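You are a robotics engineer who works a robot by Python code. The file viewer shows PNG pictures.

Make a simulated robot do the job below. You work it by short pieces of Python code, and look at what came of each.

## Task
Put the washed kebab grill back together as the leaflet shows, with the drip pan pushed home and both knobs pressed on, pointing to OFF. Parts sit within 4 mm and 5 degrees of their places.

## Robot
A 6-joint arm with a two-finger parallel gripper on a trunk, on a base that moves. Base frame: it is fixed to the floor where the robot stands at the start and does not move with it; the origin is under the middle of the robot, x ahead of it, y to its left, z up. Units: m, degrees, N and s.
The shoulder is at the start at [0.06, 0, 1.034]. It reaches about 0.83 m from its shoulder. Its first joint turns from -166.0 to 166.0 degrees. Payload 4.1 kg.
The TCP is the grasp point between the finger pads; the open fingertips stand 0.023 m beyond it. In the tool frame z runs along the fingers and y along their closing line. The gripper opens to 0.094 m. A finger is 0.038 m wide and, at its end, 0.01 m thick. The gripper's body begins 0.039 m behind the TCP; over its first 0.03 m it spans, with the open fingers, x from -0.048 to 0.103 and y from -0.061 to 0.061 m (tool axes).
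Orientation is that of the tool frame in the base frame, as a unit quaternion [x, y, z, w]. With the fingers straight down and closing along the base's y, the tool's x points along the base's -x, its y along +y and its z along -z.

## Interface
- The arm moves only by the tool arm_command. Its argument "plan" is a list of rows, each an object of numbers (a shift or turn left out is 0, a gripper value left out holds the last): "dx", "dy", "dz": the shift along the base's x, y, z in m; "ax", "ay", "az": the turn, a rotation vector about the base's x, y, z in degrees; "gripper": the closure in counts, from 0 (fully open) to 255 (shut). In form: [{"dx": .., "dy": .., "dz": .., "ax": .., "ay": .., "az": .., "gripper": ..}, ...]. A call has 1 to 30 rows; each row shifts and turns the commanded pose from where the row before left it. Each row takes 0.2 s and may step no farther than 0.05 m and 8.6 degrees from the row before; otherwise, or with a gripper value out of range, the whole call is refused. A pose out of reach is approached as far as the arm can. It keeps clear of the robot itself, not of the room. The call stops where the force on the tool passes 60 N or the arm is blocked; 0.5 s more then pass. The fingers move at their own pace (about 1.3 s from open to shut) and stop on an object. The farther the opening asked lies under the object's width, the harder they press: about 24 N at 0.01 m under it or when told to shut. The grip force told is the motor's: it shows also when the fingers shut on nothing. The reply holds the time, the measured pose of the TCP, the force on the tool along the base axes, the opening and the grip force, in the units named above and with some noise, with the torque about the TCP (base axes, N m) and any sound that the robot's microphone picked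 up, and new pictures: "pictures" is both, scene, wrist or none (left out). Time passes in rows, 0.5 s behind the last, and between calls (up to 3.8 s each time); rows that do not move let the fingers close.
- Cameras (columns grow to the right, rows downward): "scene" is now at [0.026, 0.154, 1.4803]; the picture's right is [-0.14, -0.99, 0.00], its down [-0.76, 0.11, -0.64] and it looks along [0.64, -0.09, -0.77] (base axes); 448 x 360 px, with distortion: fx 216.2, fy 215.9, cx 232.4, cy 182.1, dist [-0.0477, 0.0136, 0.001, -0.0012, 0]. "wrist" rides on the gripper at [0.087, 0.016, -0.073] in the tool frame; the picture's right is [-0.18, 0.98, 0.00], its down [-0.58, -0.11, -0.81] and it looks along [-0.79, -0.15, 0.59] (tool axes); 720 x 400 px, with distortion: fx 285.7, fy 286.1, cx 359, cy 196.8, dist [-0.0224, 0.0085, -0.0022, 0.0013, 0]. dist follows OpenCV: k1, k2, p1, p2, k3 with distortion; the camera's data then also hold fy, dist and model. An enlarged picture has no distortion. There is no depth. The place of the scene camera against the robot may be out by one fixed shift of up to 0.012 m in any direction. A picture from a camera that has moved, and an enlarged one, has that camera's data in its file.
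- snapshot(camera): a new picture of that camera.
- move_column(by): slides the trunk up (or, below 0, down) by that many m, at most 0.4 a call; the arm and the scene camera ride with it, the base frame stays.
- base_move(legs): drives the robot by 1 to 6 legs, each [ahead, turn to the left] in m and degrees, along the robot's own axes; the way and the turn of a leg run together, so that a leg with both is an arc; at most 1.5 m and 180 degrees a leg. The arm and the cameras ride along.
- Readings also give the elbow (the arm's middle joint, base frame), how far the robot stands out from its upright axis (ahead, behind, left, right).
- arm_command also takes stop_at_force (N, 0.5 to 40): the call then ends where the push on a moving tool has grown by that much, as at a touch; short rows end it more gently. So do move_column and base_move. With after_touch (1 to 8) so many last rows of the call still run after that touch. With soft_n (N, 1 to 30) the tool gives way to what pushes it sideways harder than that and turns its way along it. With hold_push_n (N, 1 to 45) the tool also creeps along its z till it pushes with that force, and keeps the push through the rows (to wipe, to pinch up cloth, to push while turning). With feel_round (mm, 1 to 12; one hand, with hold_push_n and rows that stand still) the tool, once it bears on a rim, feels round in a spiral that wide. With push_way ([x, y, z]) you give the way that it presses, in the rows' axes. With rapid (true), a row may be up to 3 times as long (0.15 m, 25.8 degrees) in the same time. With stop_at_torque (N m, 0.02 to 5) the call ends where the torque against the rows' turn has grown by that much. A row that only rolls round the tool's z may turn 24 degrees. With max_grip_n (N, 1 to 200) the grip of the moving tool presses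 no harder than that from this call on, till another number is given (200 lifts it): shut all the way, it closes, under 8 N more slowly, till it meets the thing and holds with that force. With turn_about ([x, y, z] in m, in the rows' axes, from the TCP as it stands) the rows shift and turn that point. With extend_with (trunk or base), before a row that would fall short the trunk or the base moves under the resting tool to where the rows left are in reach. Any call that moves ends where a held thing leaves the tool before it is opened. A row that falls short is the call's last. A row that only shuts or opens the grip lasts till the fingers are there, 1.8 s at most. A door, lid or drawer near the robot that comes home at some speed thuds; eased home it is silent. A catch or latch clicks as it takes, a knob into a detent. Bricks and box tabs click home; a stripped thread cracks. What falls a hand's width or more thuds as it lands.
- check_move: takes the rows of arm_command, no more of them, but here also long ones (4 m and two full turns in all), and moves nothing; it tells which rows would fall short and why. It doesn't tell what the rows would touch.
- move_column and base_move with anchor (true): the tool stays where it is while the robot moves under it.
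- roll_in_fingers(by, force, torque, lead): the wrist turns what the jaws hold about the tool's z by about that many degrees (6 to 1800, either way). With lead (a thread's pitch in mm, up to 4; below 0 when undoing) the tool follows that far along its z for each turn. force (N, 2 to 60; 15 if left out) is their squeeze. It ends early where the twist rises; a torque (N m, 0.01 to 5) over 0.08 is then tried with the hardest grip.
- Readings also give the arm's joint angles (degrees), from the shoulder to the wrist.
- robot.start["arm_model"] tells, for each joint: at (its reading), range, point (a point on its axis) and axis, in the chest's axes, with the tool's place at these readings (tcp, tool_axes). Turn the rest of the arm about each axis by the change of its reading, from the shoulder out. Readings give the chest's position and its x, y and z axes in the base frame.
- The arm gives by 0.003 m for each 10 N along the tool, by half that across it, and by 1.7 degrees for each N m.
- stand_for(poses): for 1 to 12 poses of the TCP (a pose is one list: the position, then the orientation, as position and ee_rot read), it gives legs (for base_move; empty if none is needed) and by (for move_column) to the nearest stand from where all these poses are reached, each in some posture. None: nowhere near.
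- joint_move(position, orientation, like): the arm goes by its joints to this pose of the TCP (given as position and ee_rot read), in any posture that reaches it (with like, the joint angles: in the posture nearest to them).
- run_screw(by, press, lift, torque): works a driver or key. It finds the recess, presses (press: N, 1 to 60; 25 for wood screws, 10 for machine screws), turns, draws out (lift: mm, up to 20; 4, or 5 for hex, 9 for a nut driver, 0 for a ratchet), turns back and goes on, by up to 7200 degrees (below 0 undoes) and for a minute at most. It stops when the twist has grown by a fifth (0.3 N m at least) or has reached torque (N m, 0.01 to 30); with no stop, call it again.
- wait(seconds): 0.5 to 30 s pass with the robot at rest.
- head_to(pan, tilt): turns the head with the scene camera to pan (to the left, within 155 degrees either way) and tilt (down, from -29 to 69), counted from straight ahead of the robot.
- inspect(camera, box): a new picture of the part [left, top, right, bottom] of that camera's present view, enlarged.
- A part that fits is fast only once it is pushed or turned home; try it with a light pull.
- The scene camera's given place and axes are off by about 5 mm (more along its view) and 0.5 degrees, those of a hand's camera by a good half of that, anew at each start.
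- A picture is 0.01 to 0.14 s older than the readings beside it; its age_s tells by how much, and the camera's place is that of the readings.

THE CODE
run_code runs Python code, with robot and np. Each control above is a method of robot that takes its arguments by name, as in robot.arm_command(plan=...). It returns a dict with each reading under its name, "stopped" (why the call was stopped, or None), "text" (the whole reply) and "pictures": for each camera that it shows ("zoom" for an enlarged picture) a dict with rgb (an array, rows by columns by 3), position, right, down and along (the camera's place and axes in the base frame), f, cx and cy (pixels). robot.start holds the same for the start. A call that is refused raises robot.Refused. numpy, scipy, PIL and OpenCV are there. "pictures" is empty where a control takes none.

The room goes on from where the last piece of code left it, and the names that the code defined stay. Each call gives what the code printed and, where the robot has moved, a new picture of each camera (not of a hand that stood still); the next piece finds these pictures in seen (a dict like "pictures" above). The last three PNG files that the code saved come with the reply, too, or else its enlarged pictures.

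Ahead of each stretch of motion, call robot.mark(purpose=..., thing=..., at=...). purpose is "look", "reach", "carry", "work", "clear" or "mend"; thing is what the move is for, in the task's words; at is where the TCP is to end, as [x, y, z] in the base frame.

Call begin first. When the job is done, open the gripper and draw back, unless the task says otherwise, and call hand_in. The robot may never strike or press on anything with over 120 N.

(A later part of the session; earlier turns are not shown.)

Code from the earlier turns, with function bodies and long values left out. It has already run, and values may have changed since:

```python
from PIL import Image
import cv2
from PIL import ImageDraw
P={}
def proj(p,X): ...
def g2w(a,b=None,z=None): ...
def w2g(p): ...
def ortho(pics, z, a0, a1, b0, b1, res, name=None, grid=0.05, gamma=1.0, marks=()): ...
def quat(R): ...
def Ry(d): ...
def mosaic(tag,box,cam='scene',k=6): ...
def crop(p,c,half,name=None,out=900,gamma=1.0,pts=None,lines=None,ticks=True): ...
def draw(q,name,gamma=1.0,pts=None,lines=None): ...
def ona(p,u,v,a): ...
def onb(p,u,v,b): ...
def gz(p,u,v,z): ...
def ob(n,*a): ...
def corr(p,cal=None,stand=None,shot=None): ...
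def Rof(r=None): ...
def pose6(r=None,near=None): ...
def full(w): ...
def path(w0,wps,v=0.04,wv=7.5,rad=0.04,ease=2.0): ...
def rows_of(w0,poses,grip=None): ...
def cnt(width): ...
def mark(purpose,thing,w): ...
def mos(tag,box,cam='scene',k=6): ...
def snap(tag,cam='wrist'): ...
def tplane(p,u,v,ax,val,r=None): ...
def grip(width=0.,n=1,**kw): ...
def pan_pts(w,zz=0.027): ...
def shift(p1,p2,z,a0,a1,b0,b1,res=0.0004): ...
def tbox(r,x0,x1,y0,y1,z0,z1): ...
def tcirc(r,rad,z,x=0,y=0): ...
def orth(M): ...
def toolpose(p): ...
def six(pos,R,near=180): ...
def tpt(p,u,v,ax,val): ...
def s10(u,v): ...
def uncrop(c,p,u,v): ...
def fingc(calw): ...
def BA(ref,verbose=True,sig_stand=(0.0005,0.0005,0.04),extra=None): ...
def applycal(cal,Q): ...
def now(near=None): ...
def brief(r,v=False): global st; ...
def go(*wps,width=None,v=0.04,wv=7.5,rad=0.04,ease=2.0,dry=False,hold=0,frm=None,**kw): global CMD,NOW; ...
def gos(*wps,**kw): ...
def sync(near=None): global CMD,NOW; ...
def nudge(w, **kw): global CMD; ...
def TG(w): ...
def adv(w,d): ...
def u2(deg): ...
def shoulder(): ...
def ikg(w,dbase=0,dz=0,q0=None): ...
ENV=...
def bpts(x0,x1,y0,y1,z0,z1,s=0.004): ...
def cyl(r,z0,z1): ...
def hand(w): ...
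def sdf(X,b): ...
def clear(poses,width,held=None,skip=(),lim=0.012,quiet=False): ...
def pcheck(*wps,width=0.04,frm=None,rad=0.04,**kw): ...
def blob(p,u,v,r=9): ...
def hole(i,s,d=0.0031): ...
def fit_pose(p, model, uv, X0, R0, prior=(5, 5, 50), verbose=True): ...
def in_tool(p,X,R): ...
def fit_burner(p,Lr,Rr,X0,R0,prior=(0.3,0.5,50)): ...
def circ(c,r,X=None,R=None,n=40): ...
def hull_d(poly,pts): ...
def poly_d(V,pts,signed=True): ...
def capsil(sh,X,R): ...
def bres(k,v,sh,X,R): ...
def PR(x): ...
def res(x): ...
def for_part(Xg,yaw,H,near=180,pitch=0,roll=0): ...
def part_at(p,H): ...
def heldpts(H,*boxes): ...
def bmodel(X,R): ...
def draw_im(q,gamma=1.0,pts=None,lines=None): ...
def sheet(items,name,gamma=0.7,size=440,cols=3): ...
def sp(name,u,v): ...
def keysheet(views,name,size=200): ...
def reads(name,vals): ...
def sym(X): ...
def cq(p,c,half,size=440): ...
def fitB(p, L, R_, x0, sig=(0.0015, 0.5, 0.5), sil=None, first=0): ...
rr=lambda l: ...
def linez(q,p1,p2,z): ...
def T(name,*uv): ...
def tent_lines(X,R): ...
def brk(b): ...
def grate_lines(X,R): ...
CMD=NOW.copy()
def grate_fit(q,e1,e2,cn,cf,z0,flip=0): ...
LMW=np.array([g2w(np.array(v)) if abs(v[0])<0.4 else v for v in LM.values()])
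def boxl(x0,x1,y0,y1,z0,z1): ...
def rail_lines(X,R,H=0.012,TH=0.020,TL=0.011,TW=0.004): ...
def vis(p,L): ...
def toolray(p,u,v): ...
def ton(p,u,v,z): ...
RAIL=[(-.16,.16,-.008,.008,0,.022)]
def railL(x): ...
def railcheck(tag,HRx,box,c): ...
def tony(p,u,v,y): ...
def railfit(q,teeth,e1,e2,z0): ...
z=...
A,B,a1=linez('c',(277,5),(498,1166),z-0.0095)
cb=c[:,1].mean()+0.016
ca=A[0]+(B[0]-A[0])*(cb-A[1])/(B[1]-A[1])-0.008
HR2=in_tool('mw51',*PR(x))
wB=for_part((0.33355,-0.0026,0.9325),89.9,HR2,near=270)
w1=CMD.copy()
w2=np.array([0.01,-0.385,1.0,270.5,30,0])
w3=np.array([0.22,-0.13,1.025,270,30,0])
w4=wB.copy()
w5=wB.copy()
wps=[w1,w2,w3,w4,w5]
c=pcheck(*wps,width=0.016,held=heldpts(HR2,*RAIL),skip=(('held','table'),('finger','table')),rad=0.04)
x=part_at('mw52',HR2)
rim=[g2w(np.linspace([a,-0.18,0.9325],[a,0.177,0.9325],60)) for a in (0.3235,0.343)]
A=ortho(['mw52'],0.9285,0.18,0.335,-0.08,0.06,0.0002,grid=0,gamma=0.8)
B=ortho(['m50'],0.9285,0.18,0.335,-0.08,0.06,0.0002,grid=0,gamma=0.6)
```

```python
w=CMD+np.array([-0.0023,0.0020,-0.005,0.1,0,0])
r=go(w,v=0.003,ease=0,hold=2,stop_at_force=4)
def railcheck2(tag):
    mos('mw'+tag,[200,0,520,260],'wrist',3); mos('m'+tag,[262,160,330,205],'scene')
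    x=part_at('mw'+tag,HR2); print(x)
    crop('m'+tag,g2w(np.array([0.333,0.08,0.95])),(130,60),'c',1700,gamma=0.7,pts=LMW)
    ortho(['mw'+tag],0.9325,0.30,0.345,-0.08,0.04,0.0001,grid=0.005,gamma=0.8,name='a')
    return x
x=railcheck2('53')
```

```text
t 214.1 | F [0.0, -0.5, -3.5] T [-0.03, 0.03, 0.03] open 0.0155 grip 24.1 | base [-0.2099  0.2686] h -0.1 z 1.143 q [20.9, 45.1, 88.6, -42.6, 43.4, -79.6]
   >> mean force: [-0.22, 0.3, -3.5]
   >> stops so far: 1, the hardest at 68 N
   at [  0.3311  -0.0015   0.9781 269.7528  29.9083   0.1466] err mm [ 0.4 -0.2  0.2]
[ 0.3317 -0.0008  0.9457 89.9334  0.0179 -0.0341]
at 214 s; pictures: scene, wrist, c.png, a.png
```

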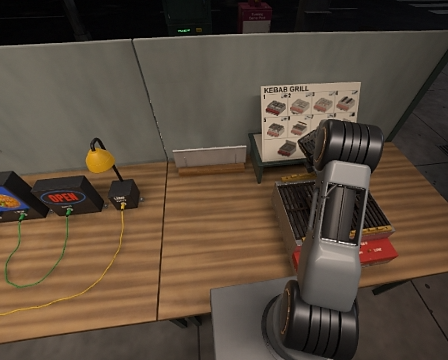

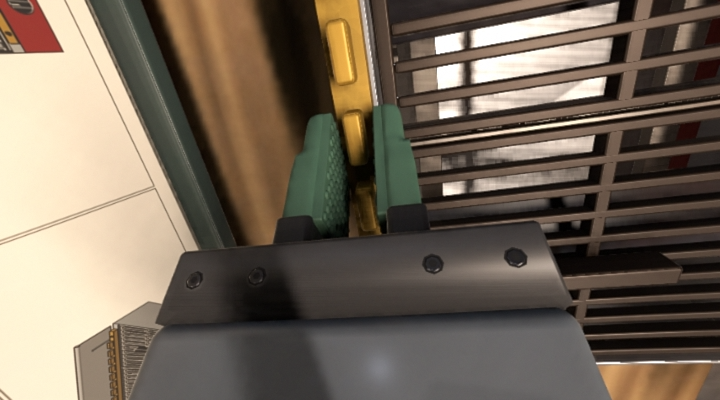

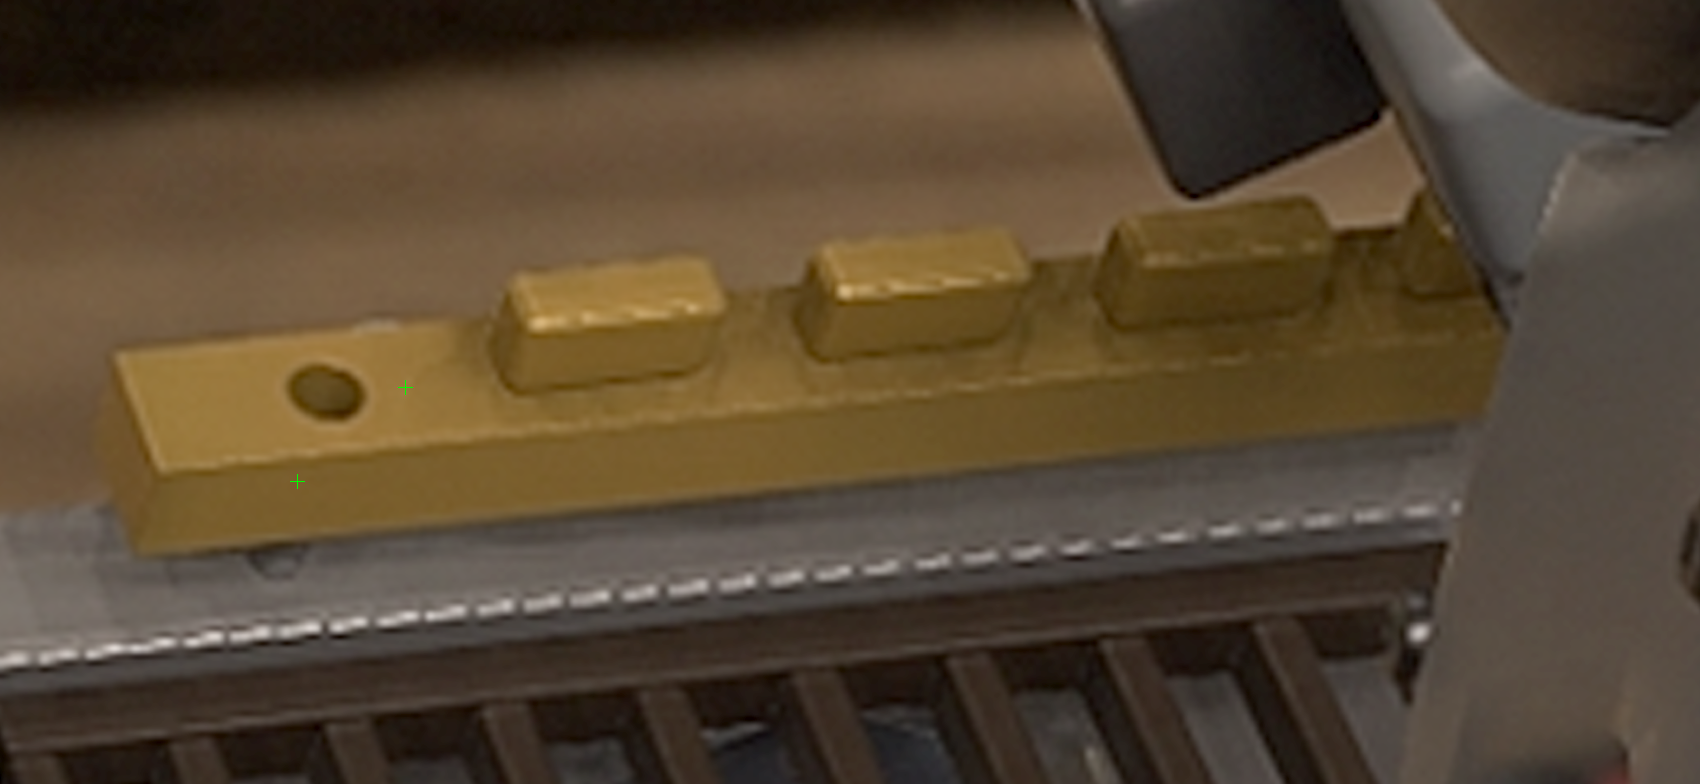

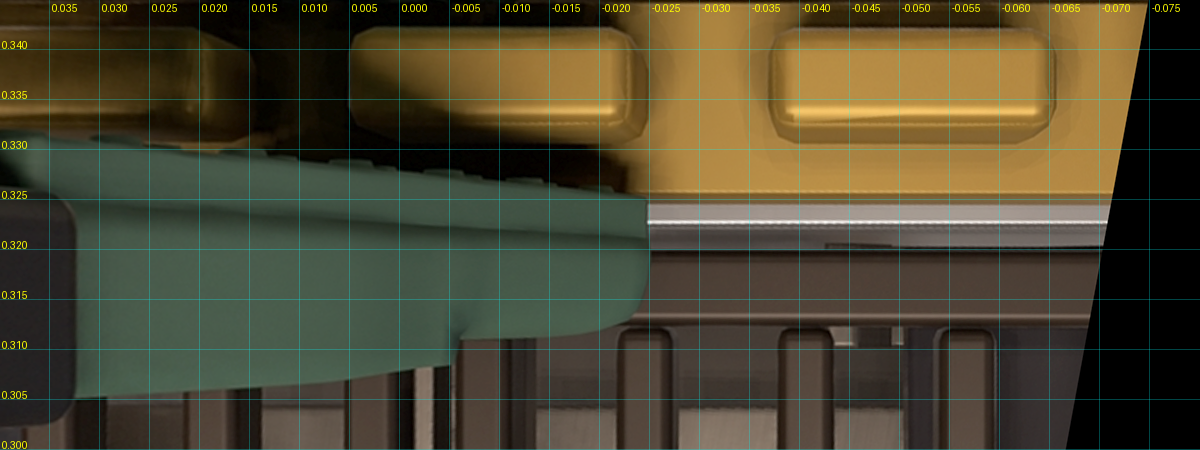

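```python
print('hole',gz('c',326,392,x[2]+0.0128),'pin (0.3331,0.1373)')
print('rail low edge',linez('c',(138,555),(1480,415),x[2]),'\nrim',linez('c',(10,660),(1450,510),0.9325))
```

```text
hole [0.3334 0.1374 0.9585] pin (0.3331,0.1373)
rail low edge (array([0.3252, 0.1571, 0.9457]), array([0.3246, 0.0141, 0.9457]), -0.21) 
rim (array([0.3237, 0.1686, 0.9325]), array([0.3229, 0.0139, 0.9325]), -0.29)
at 214 s; pictures: none, as the robot has not moved
```

```python
w=CMD.copy(); w[2]-=0.015
r=go(w,v=0.002,ease=0,stop_at_force=7)
x=railcheck2('54')
```

```text
t 216.5 | F [1.0, -1.0, -3.4] T [-0.03, 0.0, -0.01] open 0.0155 grip 23.7 | base [-0.2099  0.2686] h -0.1 z 1.143 q [20.9, 46.5, 88.5, -43.6, 42.5, -78.3]
   >> stops so far: 1, the hardest at 68 N
   >> stopped in row 8: the force on the tool changed by as much as was asked; the commanded pose now lies on the row's line, as far along as the tool got
   at [  0.3305  -0.0012   0.9662 269.6931  29.927    0.0766] err mm [-0.2  0.2  3.3]
[ 0.331  -0.0004  0.9338 89.8387  0.0364  0.0266]
at 217 s; pictures: scene, wrist, c.png, a.png
```

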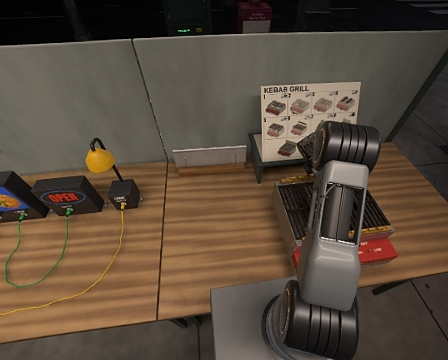

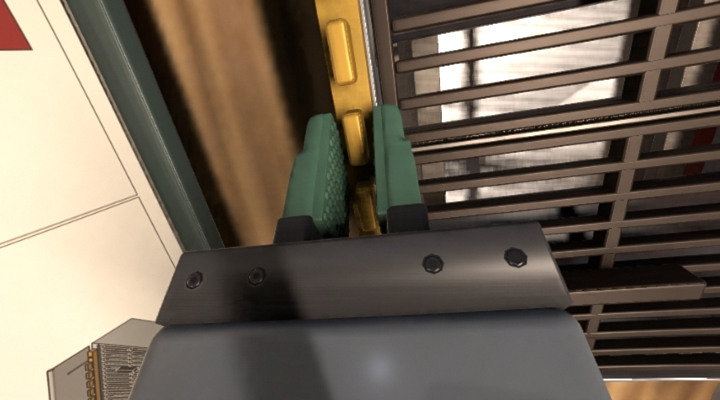

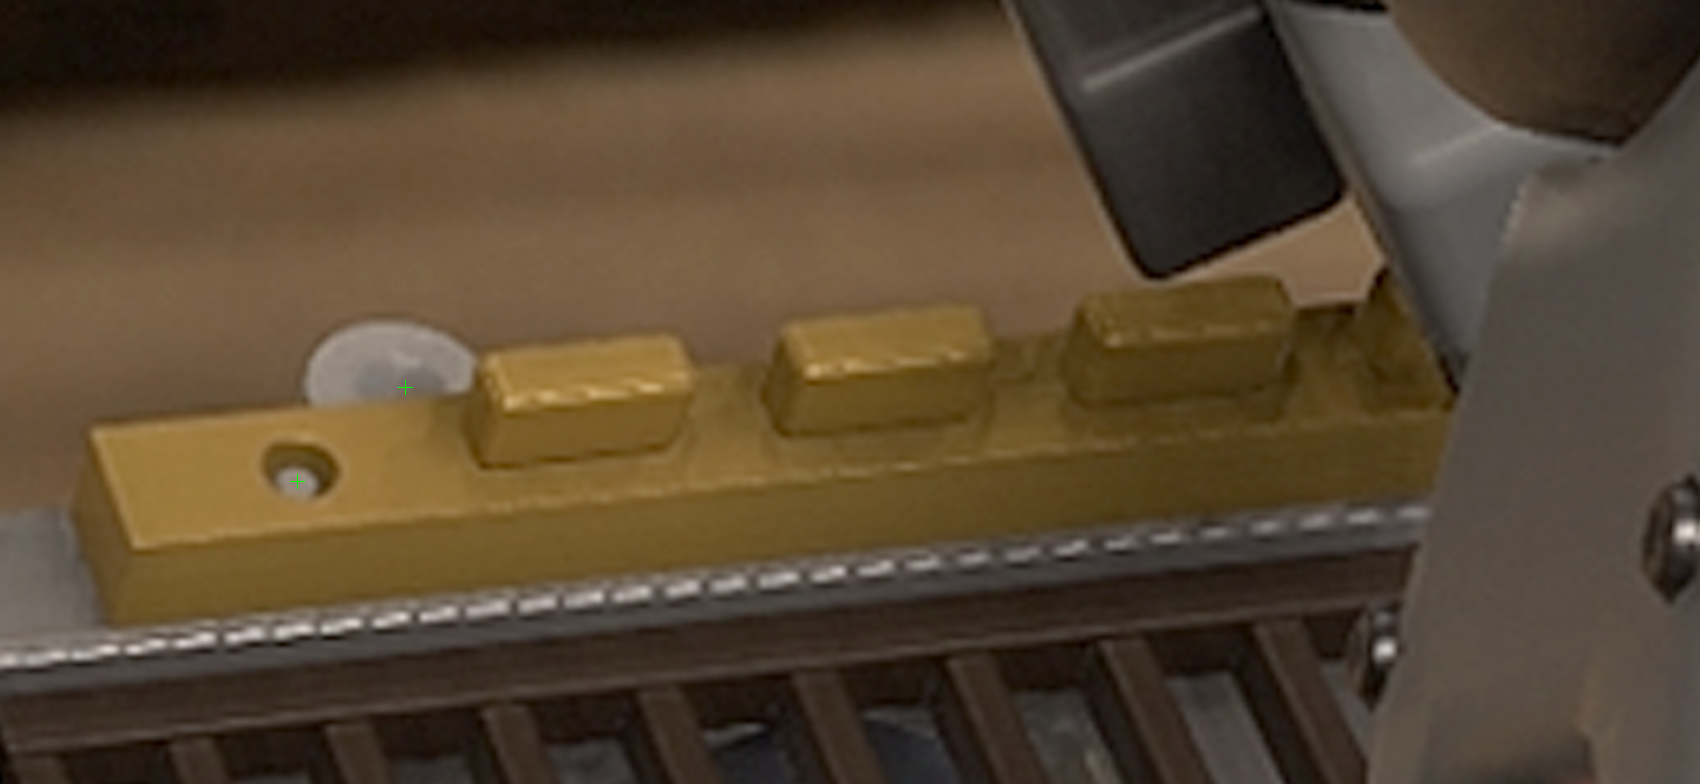

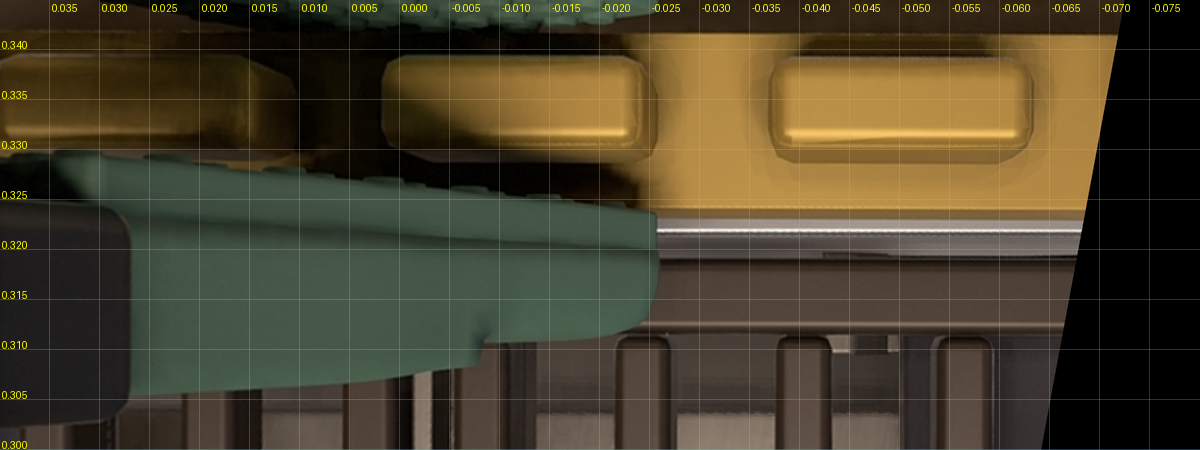

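```python
mos('m55',[160,135,262,182],'scene')
crop('m55',g2w(np.array([0.57,0.42,0.875])),(230,110),'a',1800,gamma=0.8)
ks=[k for k in P if k.startswith('mw') or k.startswith('w')]
print(ks)
tiles=[]
for k in ks:
    p=P[k]; a=cv2.resize(p['rgb'],(280,150),interpolation=cv2.INTER_AREA); a=(255*(a/255.)**0.7).astype(np.uint8)
    im=Image.fromarray(a); ImageDraw.Draw(im).text((3,3),k,fill=(255,255,0)); tiles.append(np.array(im))
while len(tiles)%7: tiles.append(np.zeros_like(tiles[0]))
Image.fromarray(np.vstack([np.hstack(tiles[i:i+7]) for i in range(0,len(tiles),7)])).save('d.png')
print({k:v for k,v in robot.start.items() if k not in ('pictures','arm_model','text')})
```

```text
['w_r', 'w_l', 'mw0', 'mw1', 'mw2', 'mw3', 'w3', 'mw4', 'w4', 'w5', 'w6', 'mw6', 'mw7', 'mw8', 'mw9', 'mw10', 'mw11', 'mw12', 'w12', 'mw13', 'mw14', 'mw15', 'mw16', 'mw17', 'mw18', 'mw18b', 'mw19', 'mw20', 'w', 'mw21', 'mw22', 'mw23', 'mw24', 'mw25', 'mw26', 'mw27', 'mw28', 'mw29', 'mw30', 'mw31', 'mw32', 'mw33', 'mw34', 'mw35', 'mw36', 'mw37', 'mw38', 'mw39', 'w40', 'w41', 'mw41', 'mw43', 'mw44', 'mw45', 'mw46', 'mw47', 'mw48', 'mw50', 'mw51', 'mw52', 'mw53', 'mw54']
{'stopped': None, 'clock': 0.0, 'position': [0.2585, -0.316, 1.196], 'ee_rot': [0.0, 1.0, 0.0, 0.0], 'contact_force': [0.8, 0.2, 0.3], 'wrist_torque': [0.0, 0.02, -0.01], 'opening': 0.0938, 'grip_force': 0.0, 'joint angles': [58.0, -0.4, 0.0, 91.9, 0.0, 88.5, -58.0], 'elbow': [0.0788, -0.0306, 1.3442], 'trunk travel left (down, up)': [-0.464, 0.126], 'robot x, y, heading': [0.0008, 0.0007, 0.0], 'stands out': [0.309, 0.255, 0.276, 0.376], 'chest position': [-0.0007, 0.0001, 1.0337], 'chest axes': [[1.0, 0.0, 0.0], [0.0, 1.0, 0.0], [0.0, 0.0, 1.0]], 'head pan, tilt': [-8.2, 50.1]}
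at 217 s; pictures: a.png, d.png
```

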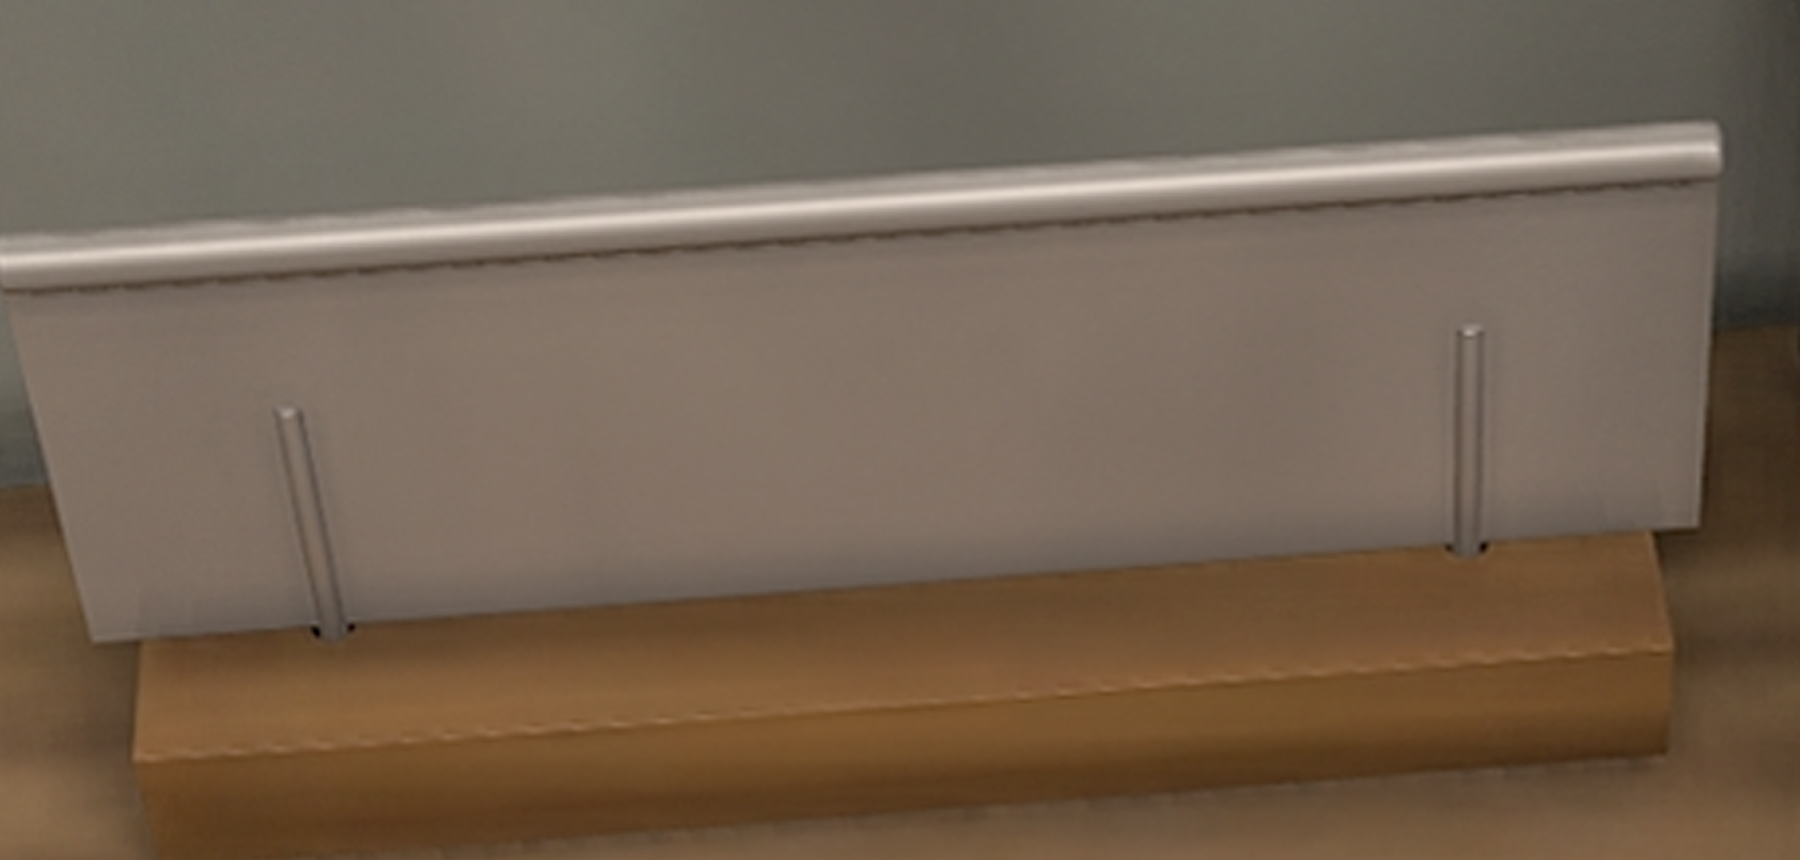

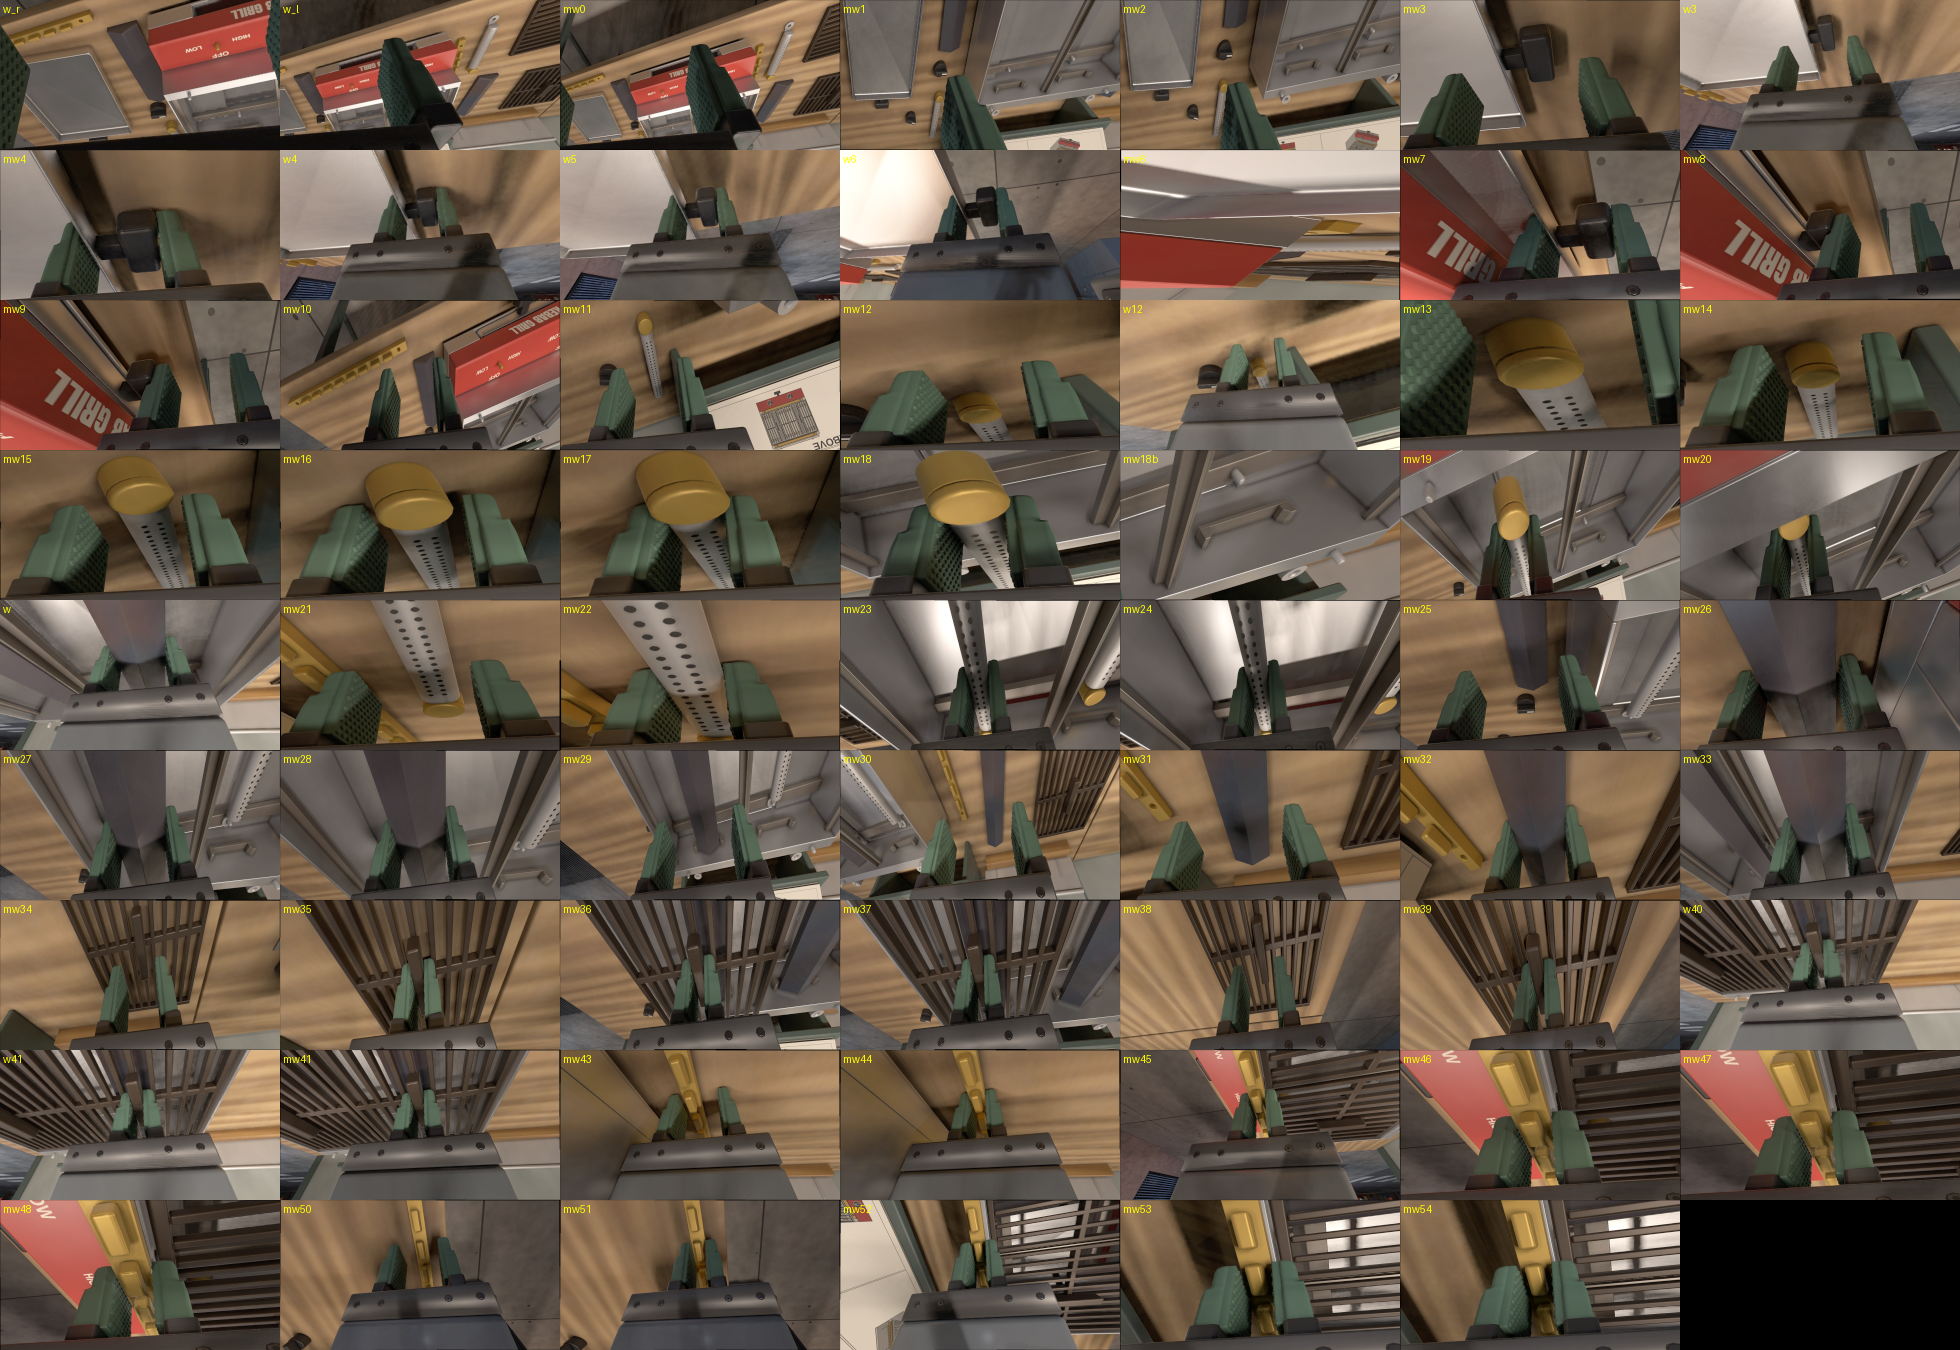

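```python
for k,n in (('mw38','a'),('mw39','b'),('w6','c')):
    p=P[k]; h,w=p['rgb'].shape[:2]; print(k,w,h,w2g(p['position']))
    crop(k,(w/2,h/2),(w/2,h/2),n,1400,gamma=0.55)
```

```text
mw38 2157 811 [0.0628 0.3927 0.9547]
mw39 2157 811 [0.0618 0.4035 0.905 ]
w6 720 400 [-0.3778 -0.0868  0.9169]
at 217 s; pictures: a.png, b.png, c.png
```

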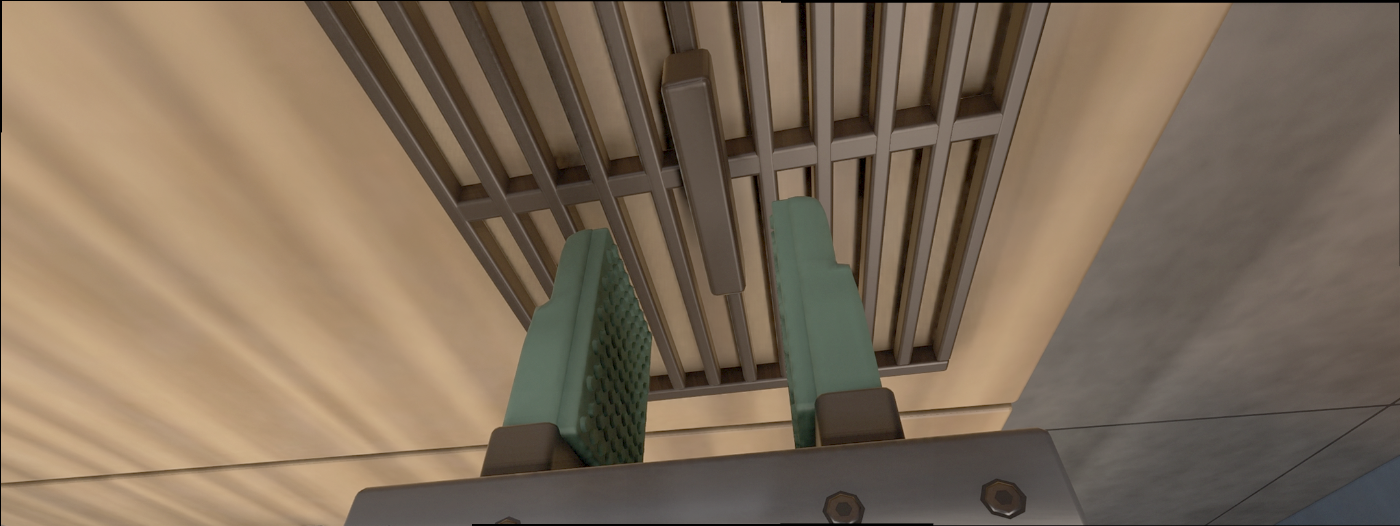

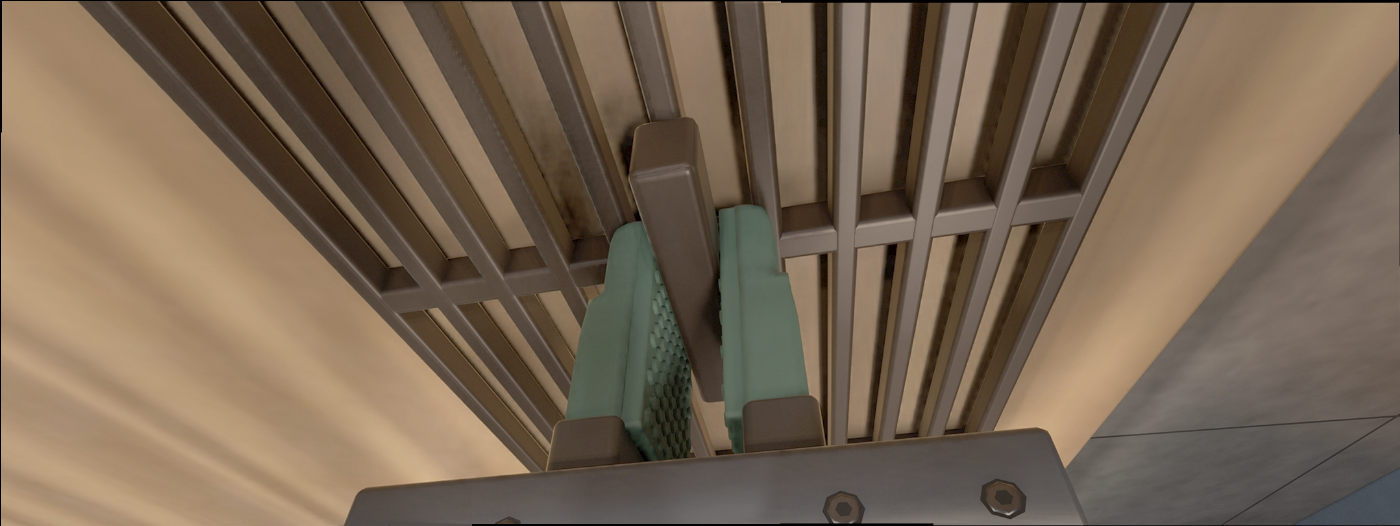

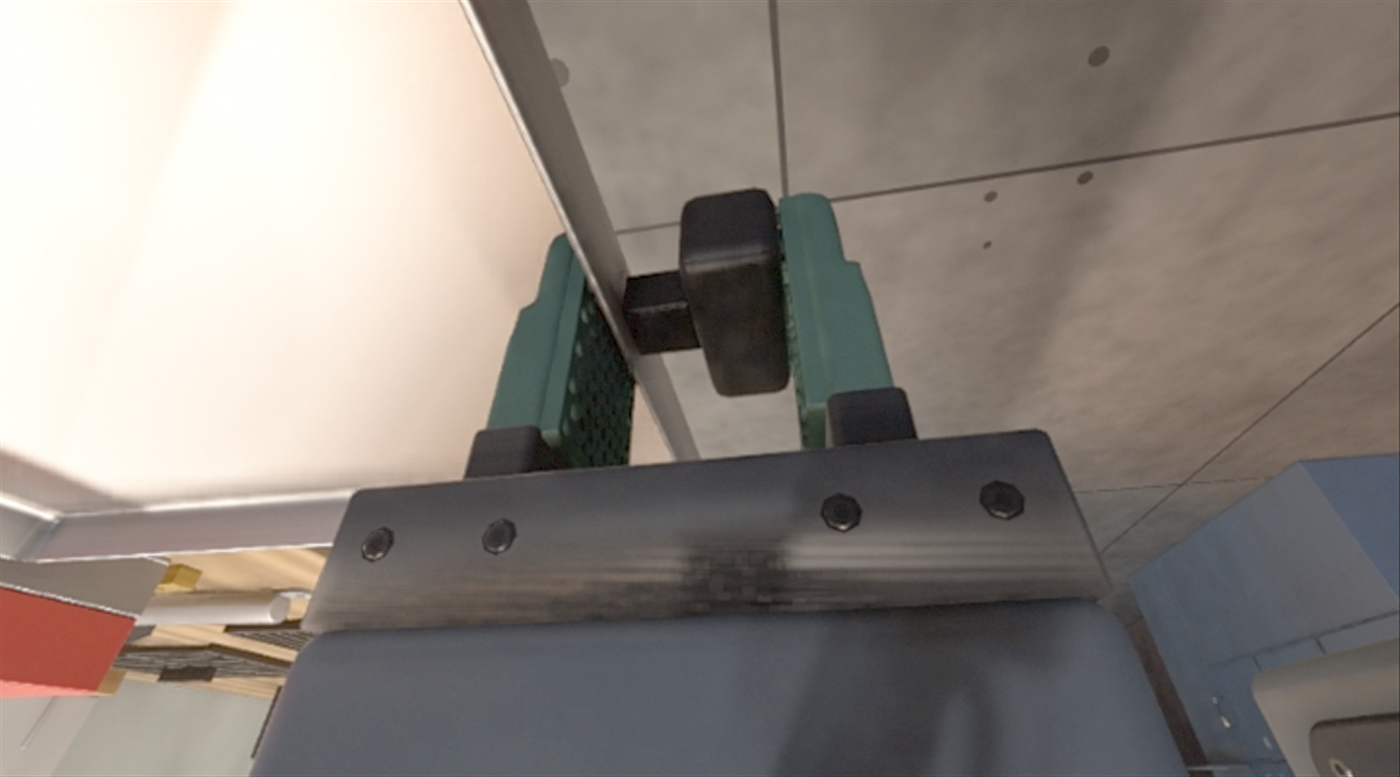

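```python
ENV['railK']=(0.325,0.342,-0.163,0.158,0.9325,0.956)
ENV['sockL']=(0.344,0.363,0.107,0.127,0.9,0.933); ENV['sockR']=(0.344,0.363,-0.133,-0.113,0.9,0.933)
TUBE=np.array([0.576,0.4215,0.931])
wg=np.r_[TUBE,268.3,0,24]; print(TG(wg)); wg=adv(wg,-0.0165); print(wg,ikg(wg,dbase=0.028),ikg(wg))
wh=adv(wg,-0.07); print(wh)
w0=CMD.copy(); w0[2]-=0.001
w1=w0.copy(); w1[2]=1.025; w1[1]+=0.01
w2=np.array([0.35,0.33,1.04,269,5,15]); w3=wh.copy(); w3[0]-=0.028
wps=[w1,w2,w3]
c=pcheck(*wps,width=0.042,frm=w0,rad=0.06)
ok=go(*wps,dry=True,rad=0.06)
for w in path(CMD,wps,0.06,10,0.06,0): print(w[:3].round(2),ikg(w)[0].round(0))
print('block corner',gz('m50',*proj('m50',g2w(np.array([-0.03,0.168,0.983]))),0.983))
crop('m50',g2w(np.array([-0.02,0.17,0.93])),(150,110),'a',1000,gamma=0.7,lines=[g2w(l) for l in boxl(-0.2,-0.03,0.168,0.46,0.885,0.983)])
```

```text
[[-0.0297 -0.9996  0.    ]
 [-0.9131  0.0271 -0.4067]
 [ 0.4066 -0.0121 -0.9135]]
[  0.5693   0.4217   0.9461 268.3      0.      24.    ] (array([-13.8831,  74.3892,  36.1531,  -8.7088,  46.5795, -69.6066]), np.float64(6.470565880507073e-13)) (array([-13.2777,  86.6299,  12.7596,  -7.2384,  55.6595, -72.2779]), np.float64(0.0107125655295833))
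[  0.5408   0.4225   1.01   268.3      0.      24.    ]
clearance mm: [('finger', 'railK', np.float64(9.5), [0.331, 0.0, 0.973])]
16 rows; every row is in reach
[0.33 0.02 1.02] [ 19.  40.  91. -39.  46. -82.]
[0.33 0.07 1.03] [ 15.  35.  95. -34.  46. -82.]
[0.34 0.13 1.03] [ 10.  33.  98. -29.  44. -80.]
[0.34 0.18 1.03] [  5.  31. 100. -24.  42. -78.]
[0.34 0.24 1.04] [ -0.  29. 102. -19.  40. -76.]
[0.35 0.29 1.04] [ -6.  29. 102. -15.  38. -73.]
[0.37 0.34 1.04] [-10.  32.  96. -13.  37. -71.]
[0.42 0.37 1.03] [-12.  40.  86. -11.  38. -69.]
[0.47 0.4  1.02] [-13.  49.  72. -11.  40. -68.]
[0.51 0.42 1.01] [-15.  59.  54.  -9.  44. -68.]
block corner [-0.03   0.168  0.983]
at 217 s; pictures: scene, wrist, a.png
```

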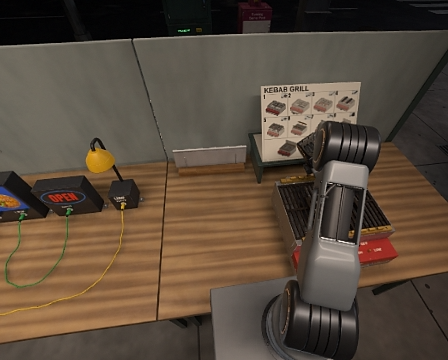

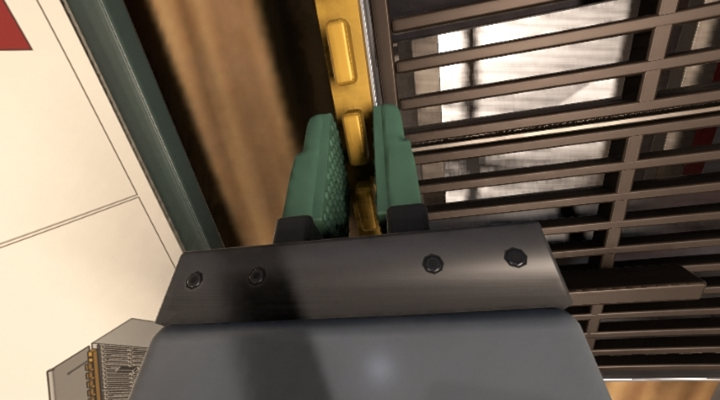

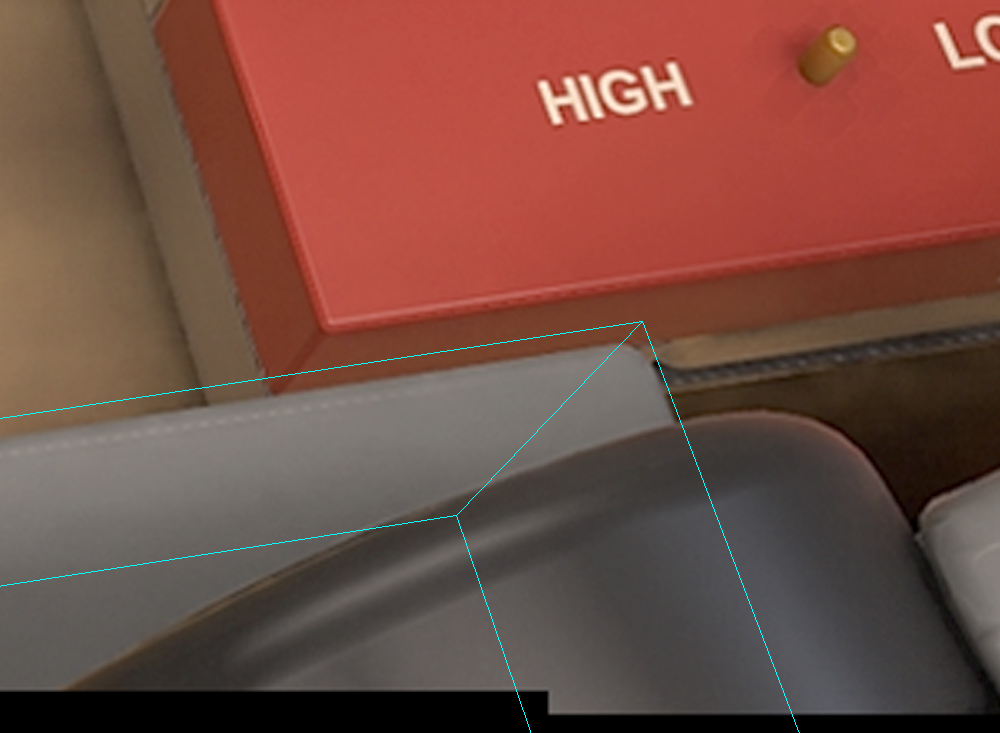

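```python
mark('carry','skewer rail',w0)
r=go(w0,v=0.002,ease=0)
mark('clear','skewer rail',w1)
grip(0.042)
mark('reach','back guard',wg)
r=go(*wps,width=0.042,rad=0.06,v=0.035,ease=2.5,hold=1)
mos('mw56',[0,0,720,400],'wrist',3); mos('m56',[250,160,410,280],'scene')
r=robot.base_move(legs=[[0.026,0]]); brief(r)
sync(270); print(CMD)
mos('mw57',[0,0,720,400],'wrist',3); mos('m57',[250,160,420,290],'scene')
crop('mw57',(1080,400),(1100,420),'a',1800,gamma=0.7)
crop('m56',g2w(np.array([0.25,0.0,0.94])),(400,300),'b',1500,gamma=0.7,pts=LMW)
crop('m57',g2w(np.array([0.25,0.0,0.94])),(400,300),'c',1500,gamma=0.7,pts=LMW)
```

```text
t 216.8 | F [0.7, -0.1, 0.1] T [0.36, 0.08, 0.05] open 0.0155 grip 24.0 | base [-0.2099  0.2686] h -0.1 z 1.1431 q [20.9, 46.6, 88.4, -43.6, 42.5, -78.3]
   >> stops so far: 1, the hardest at 68 N
   at [  0.3307  -0.0013   0.9662 269.6747  29.9439   0.1112] err mm [ 0.1 -0.1  1. ]
t 217.8 | F [0.7, -0.3, -0.5] T [-0.01, 0.0, 0.0] open 0.0415 grip 0.0 | base [-0.2099  0.2686] h -0.1 z 1.143 q [20.9, 46.7, 88.4, -43.7, 42.4, -78.2]
   >> mean force: [-0.11, -0.09, 0.3]
   >> stops so far: 1, the hardest at 68 N
t 222.0 | F [0.0, 0.2, -0.5] T [0.0, -0.04, -0.02] open 0.0415 grip 0.2 | base [-0.2099  0.2686] h -0.1 z 1.1431 q [-14.4, 59.9, 52.9, -8.9, 44.6, -68.8]
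   >> stops so far: 1, the hardest at 68 N
   at [  0.5131   0.422    1.0091 268.4324  -0.1333  23.7127] err mm [ 0.3 -0.5 -0.9]
t 223.0 | F [-0.3, -0.3, 0.7] T [0.0, 0.0, 0.01] open 0.0415 grip 0.1 | base [-0.1821  0.2735] h 0.1 z 1.1439 q [-14.4, 59.7, 53.4, -9.0, 44.1, -68.7]
   >> stops so far: 1, the hardest at 68 N
[  0.5393   0.4202   1.008  268.4063  -0.0785  23.8482]
at 223 s; pictures: scene, wrist, a.png, b.png, c.png
```

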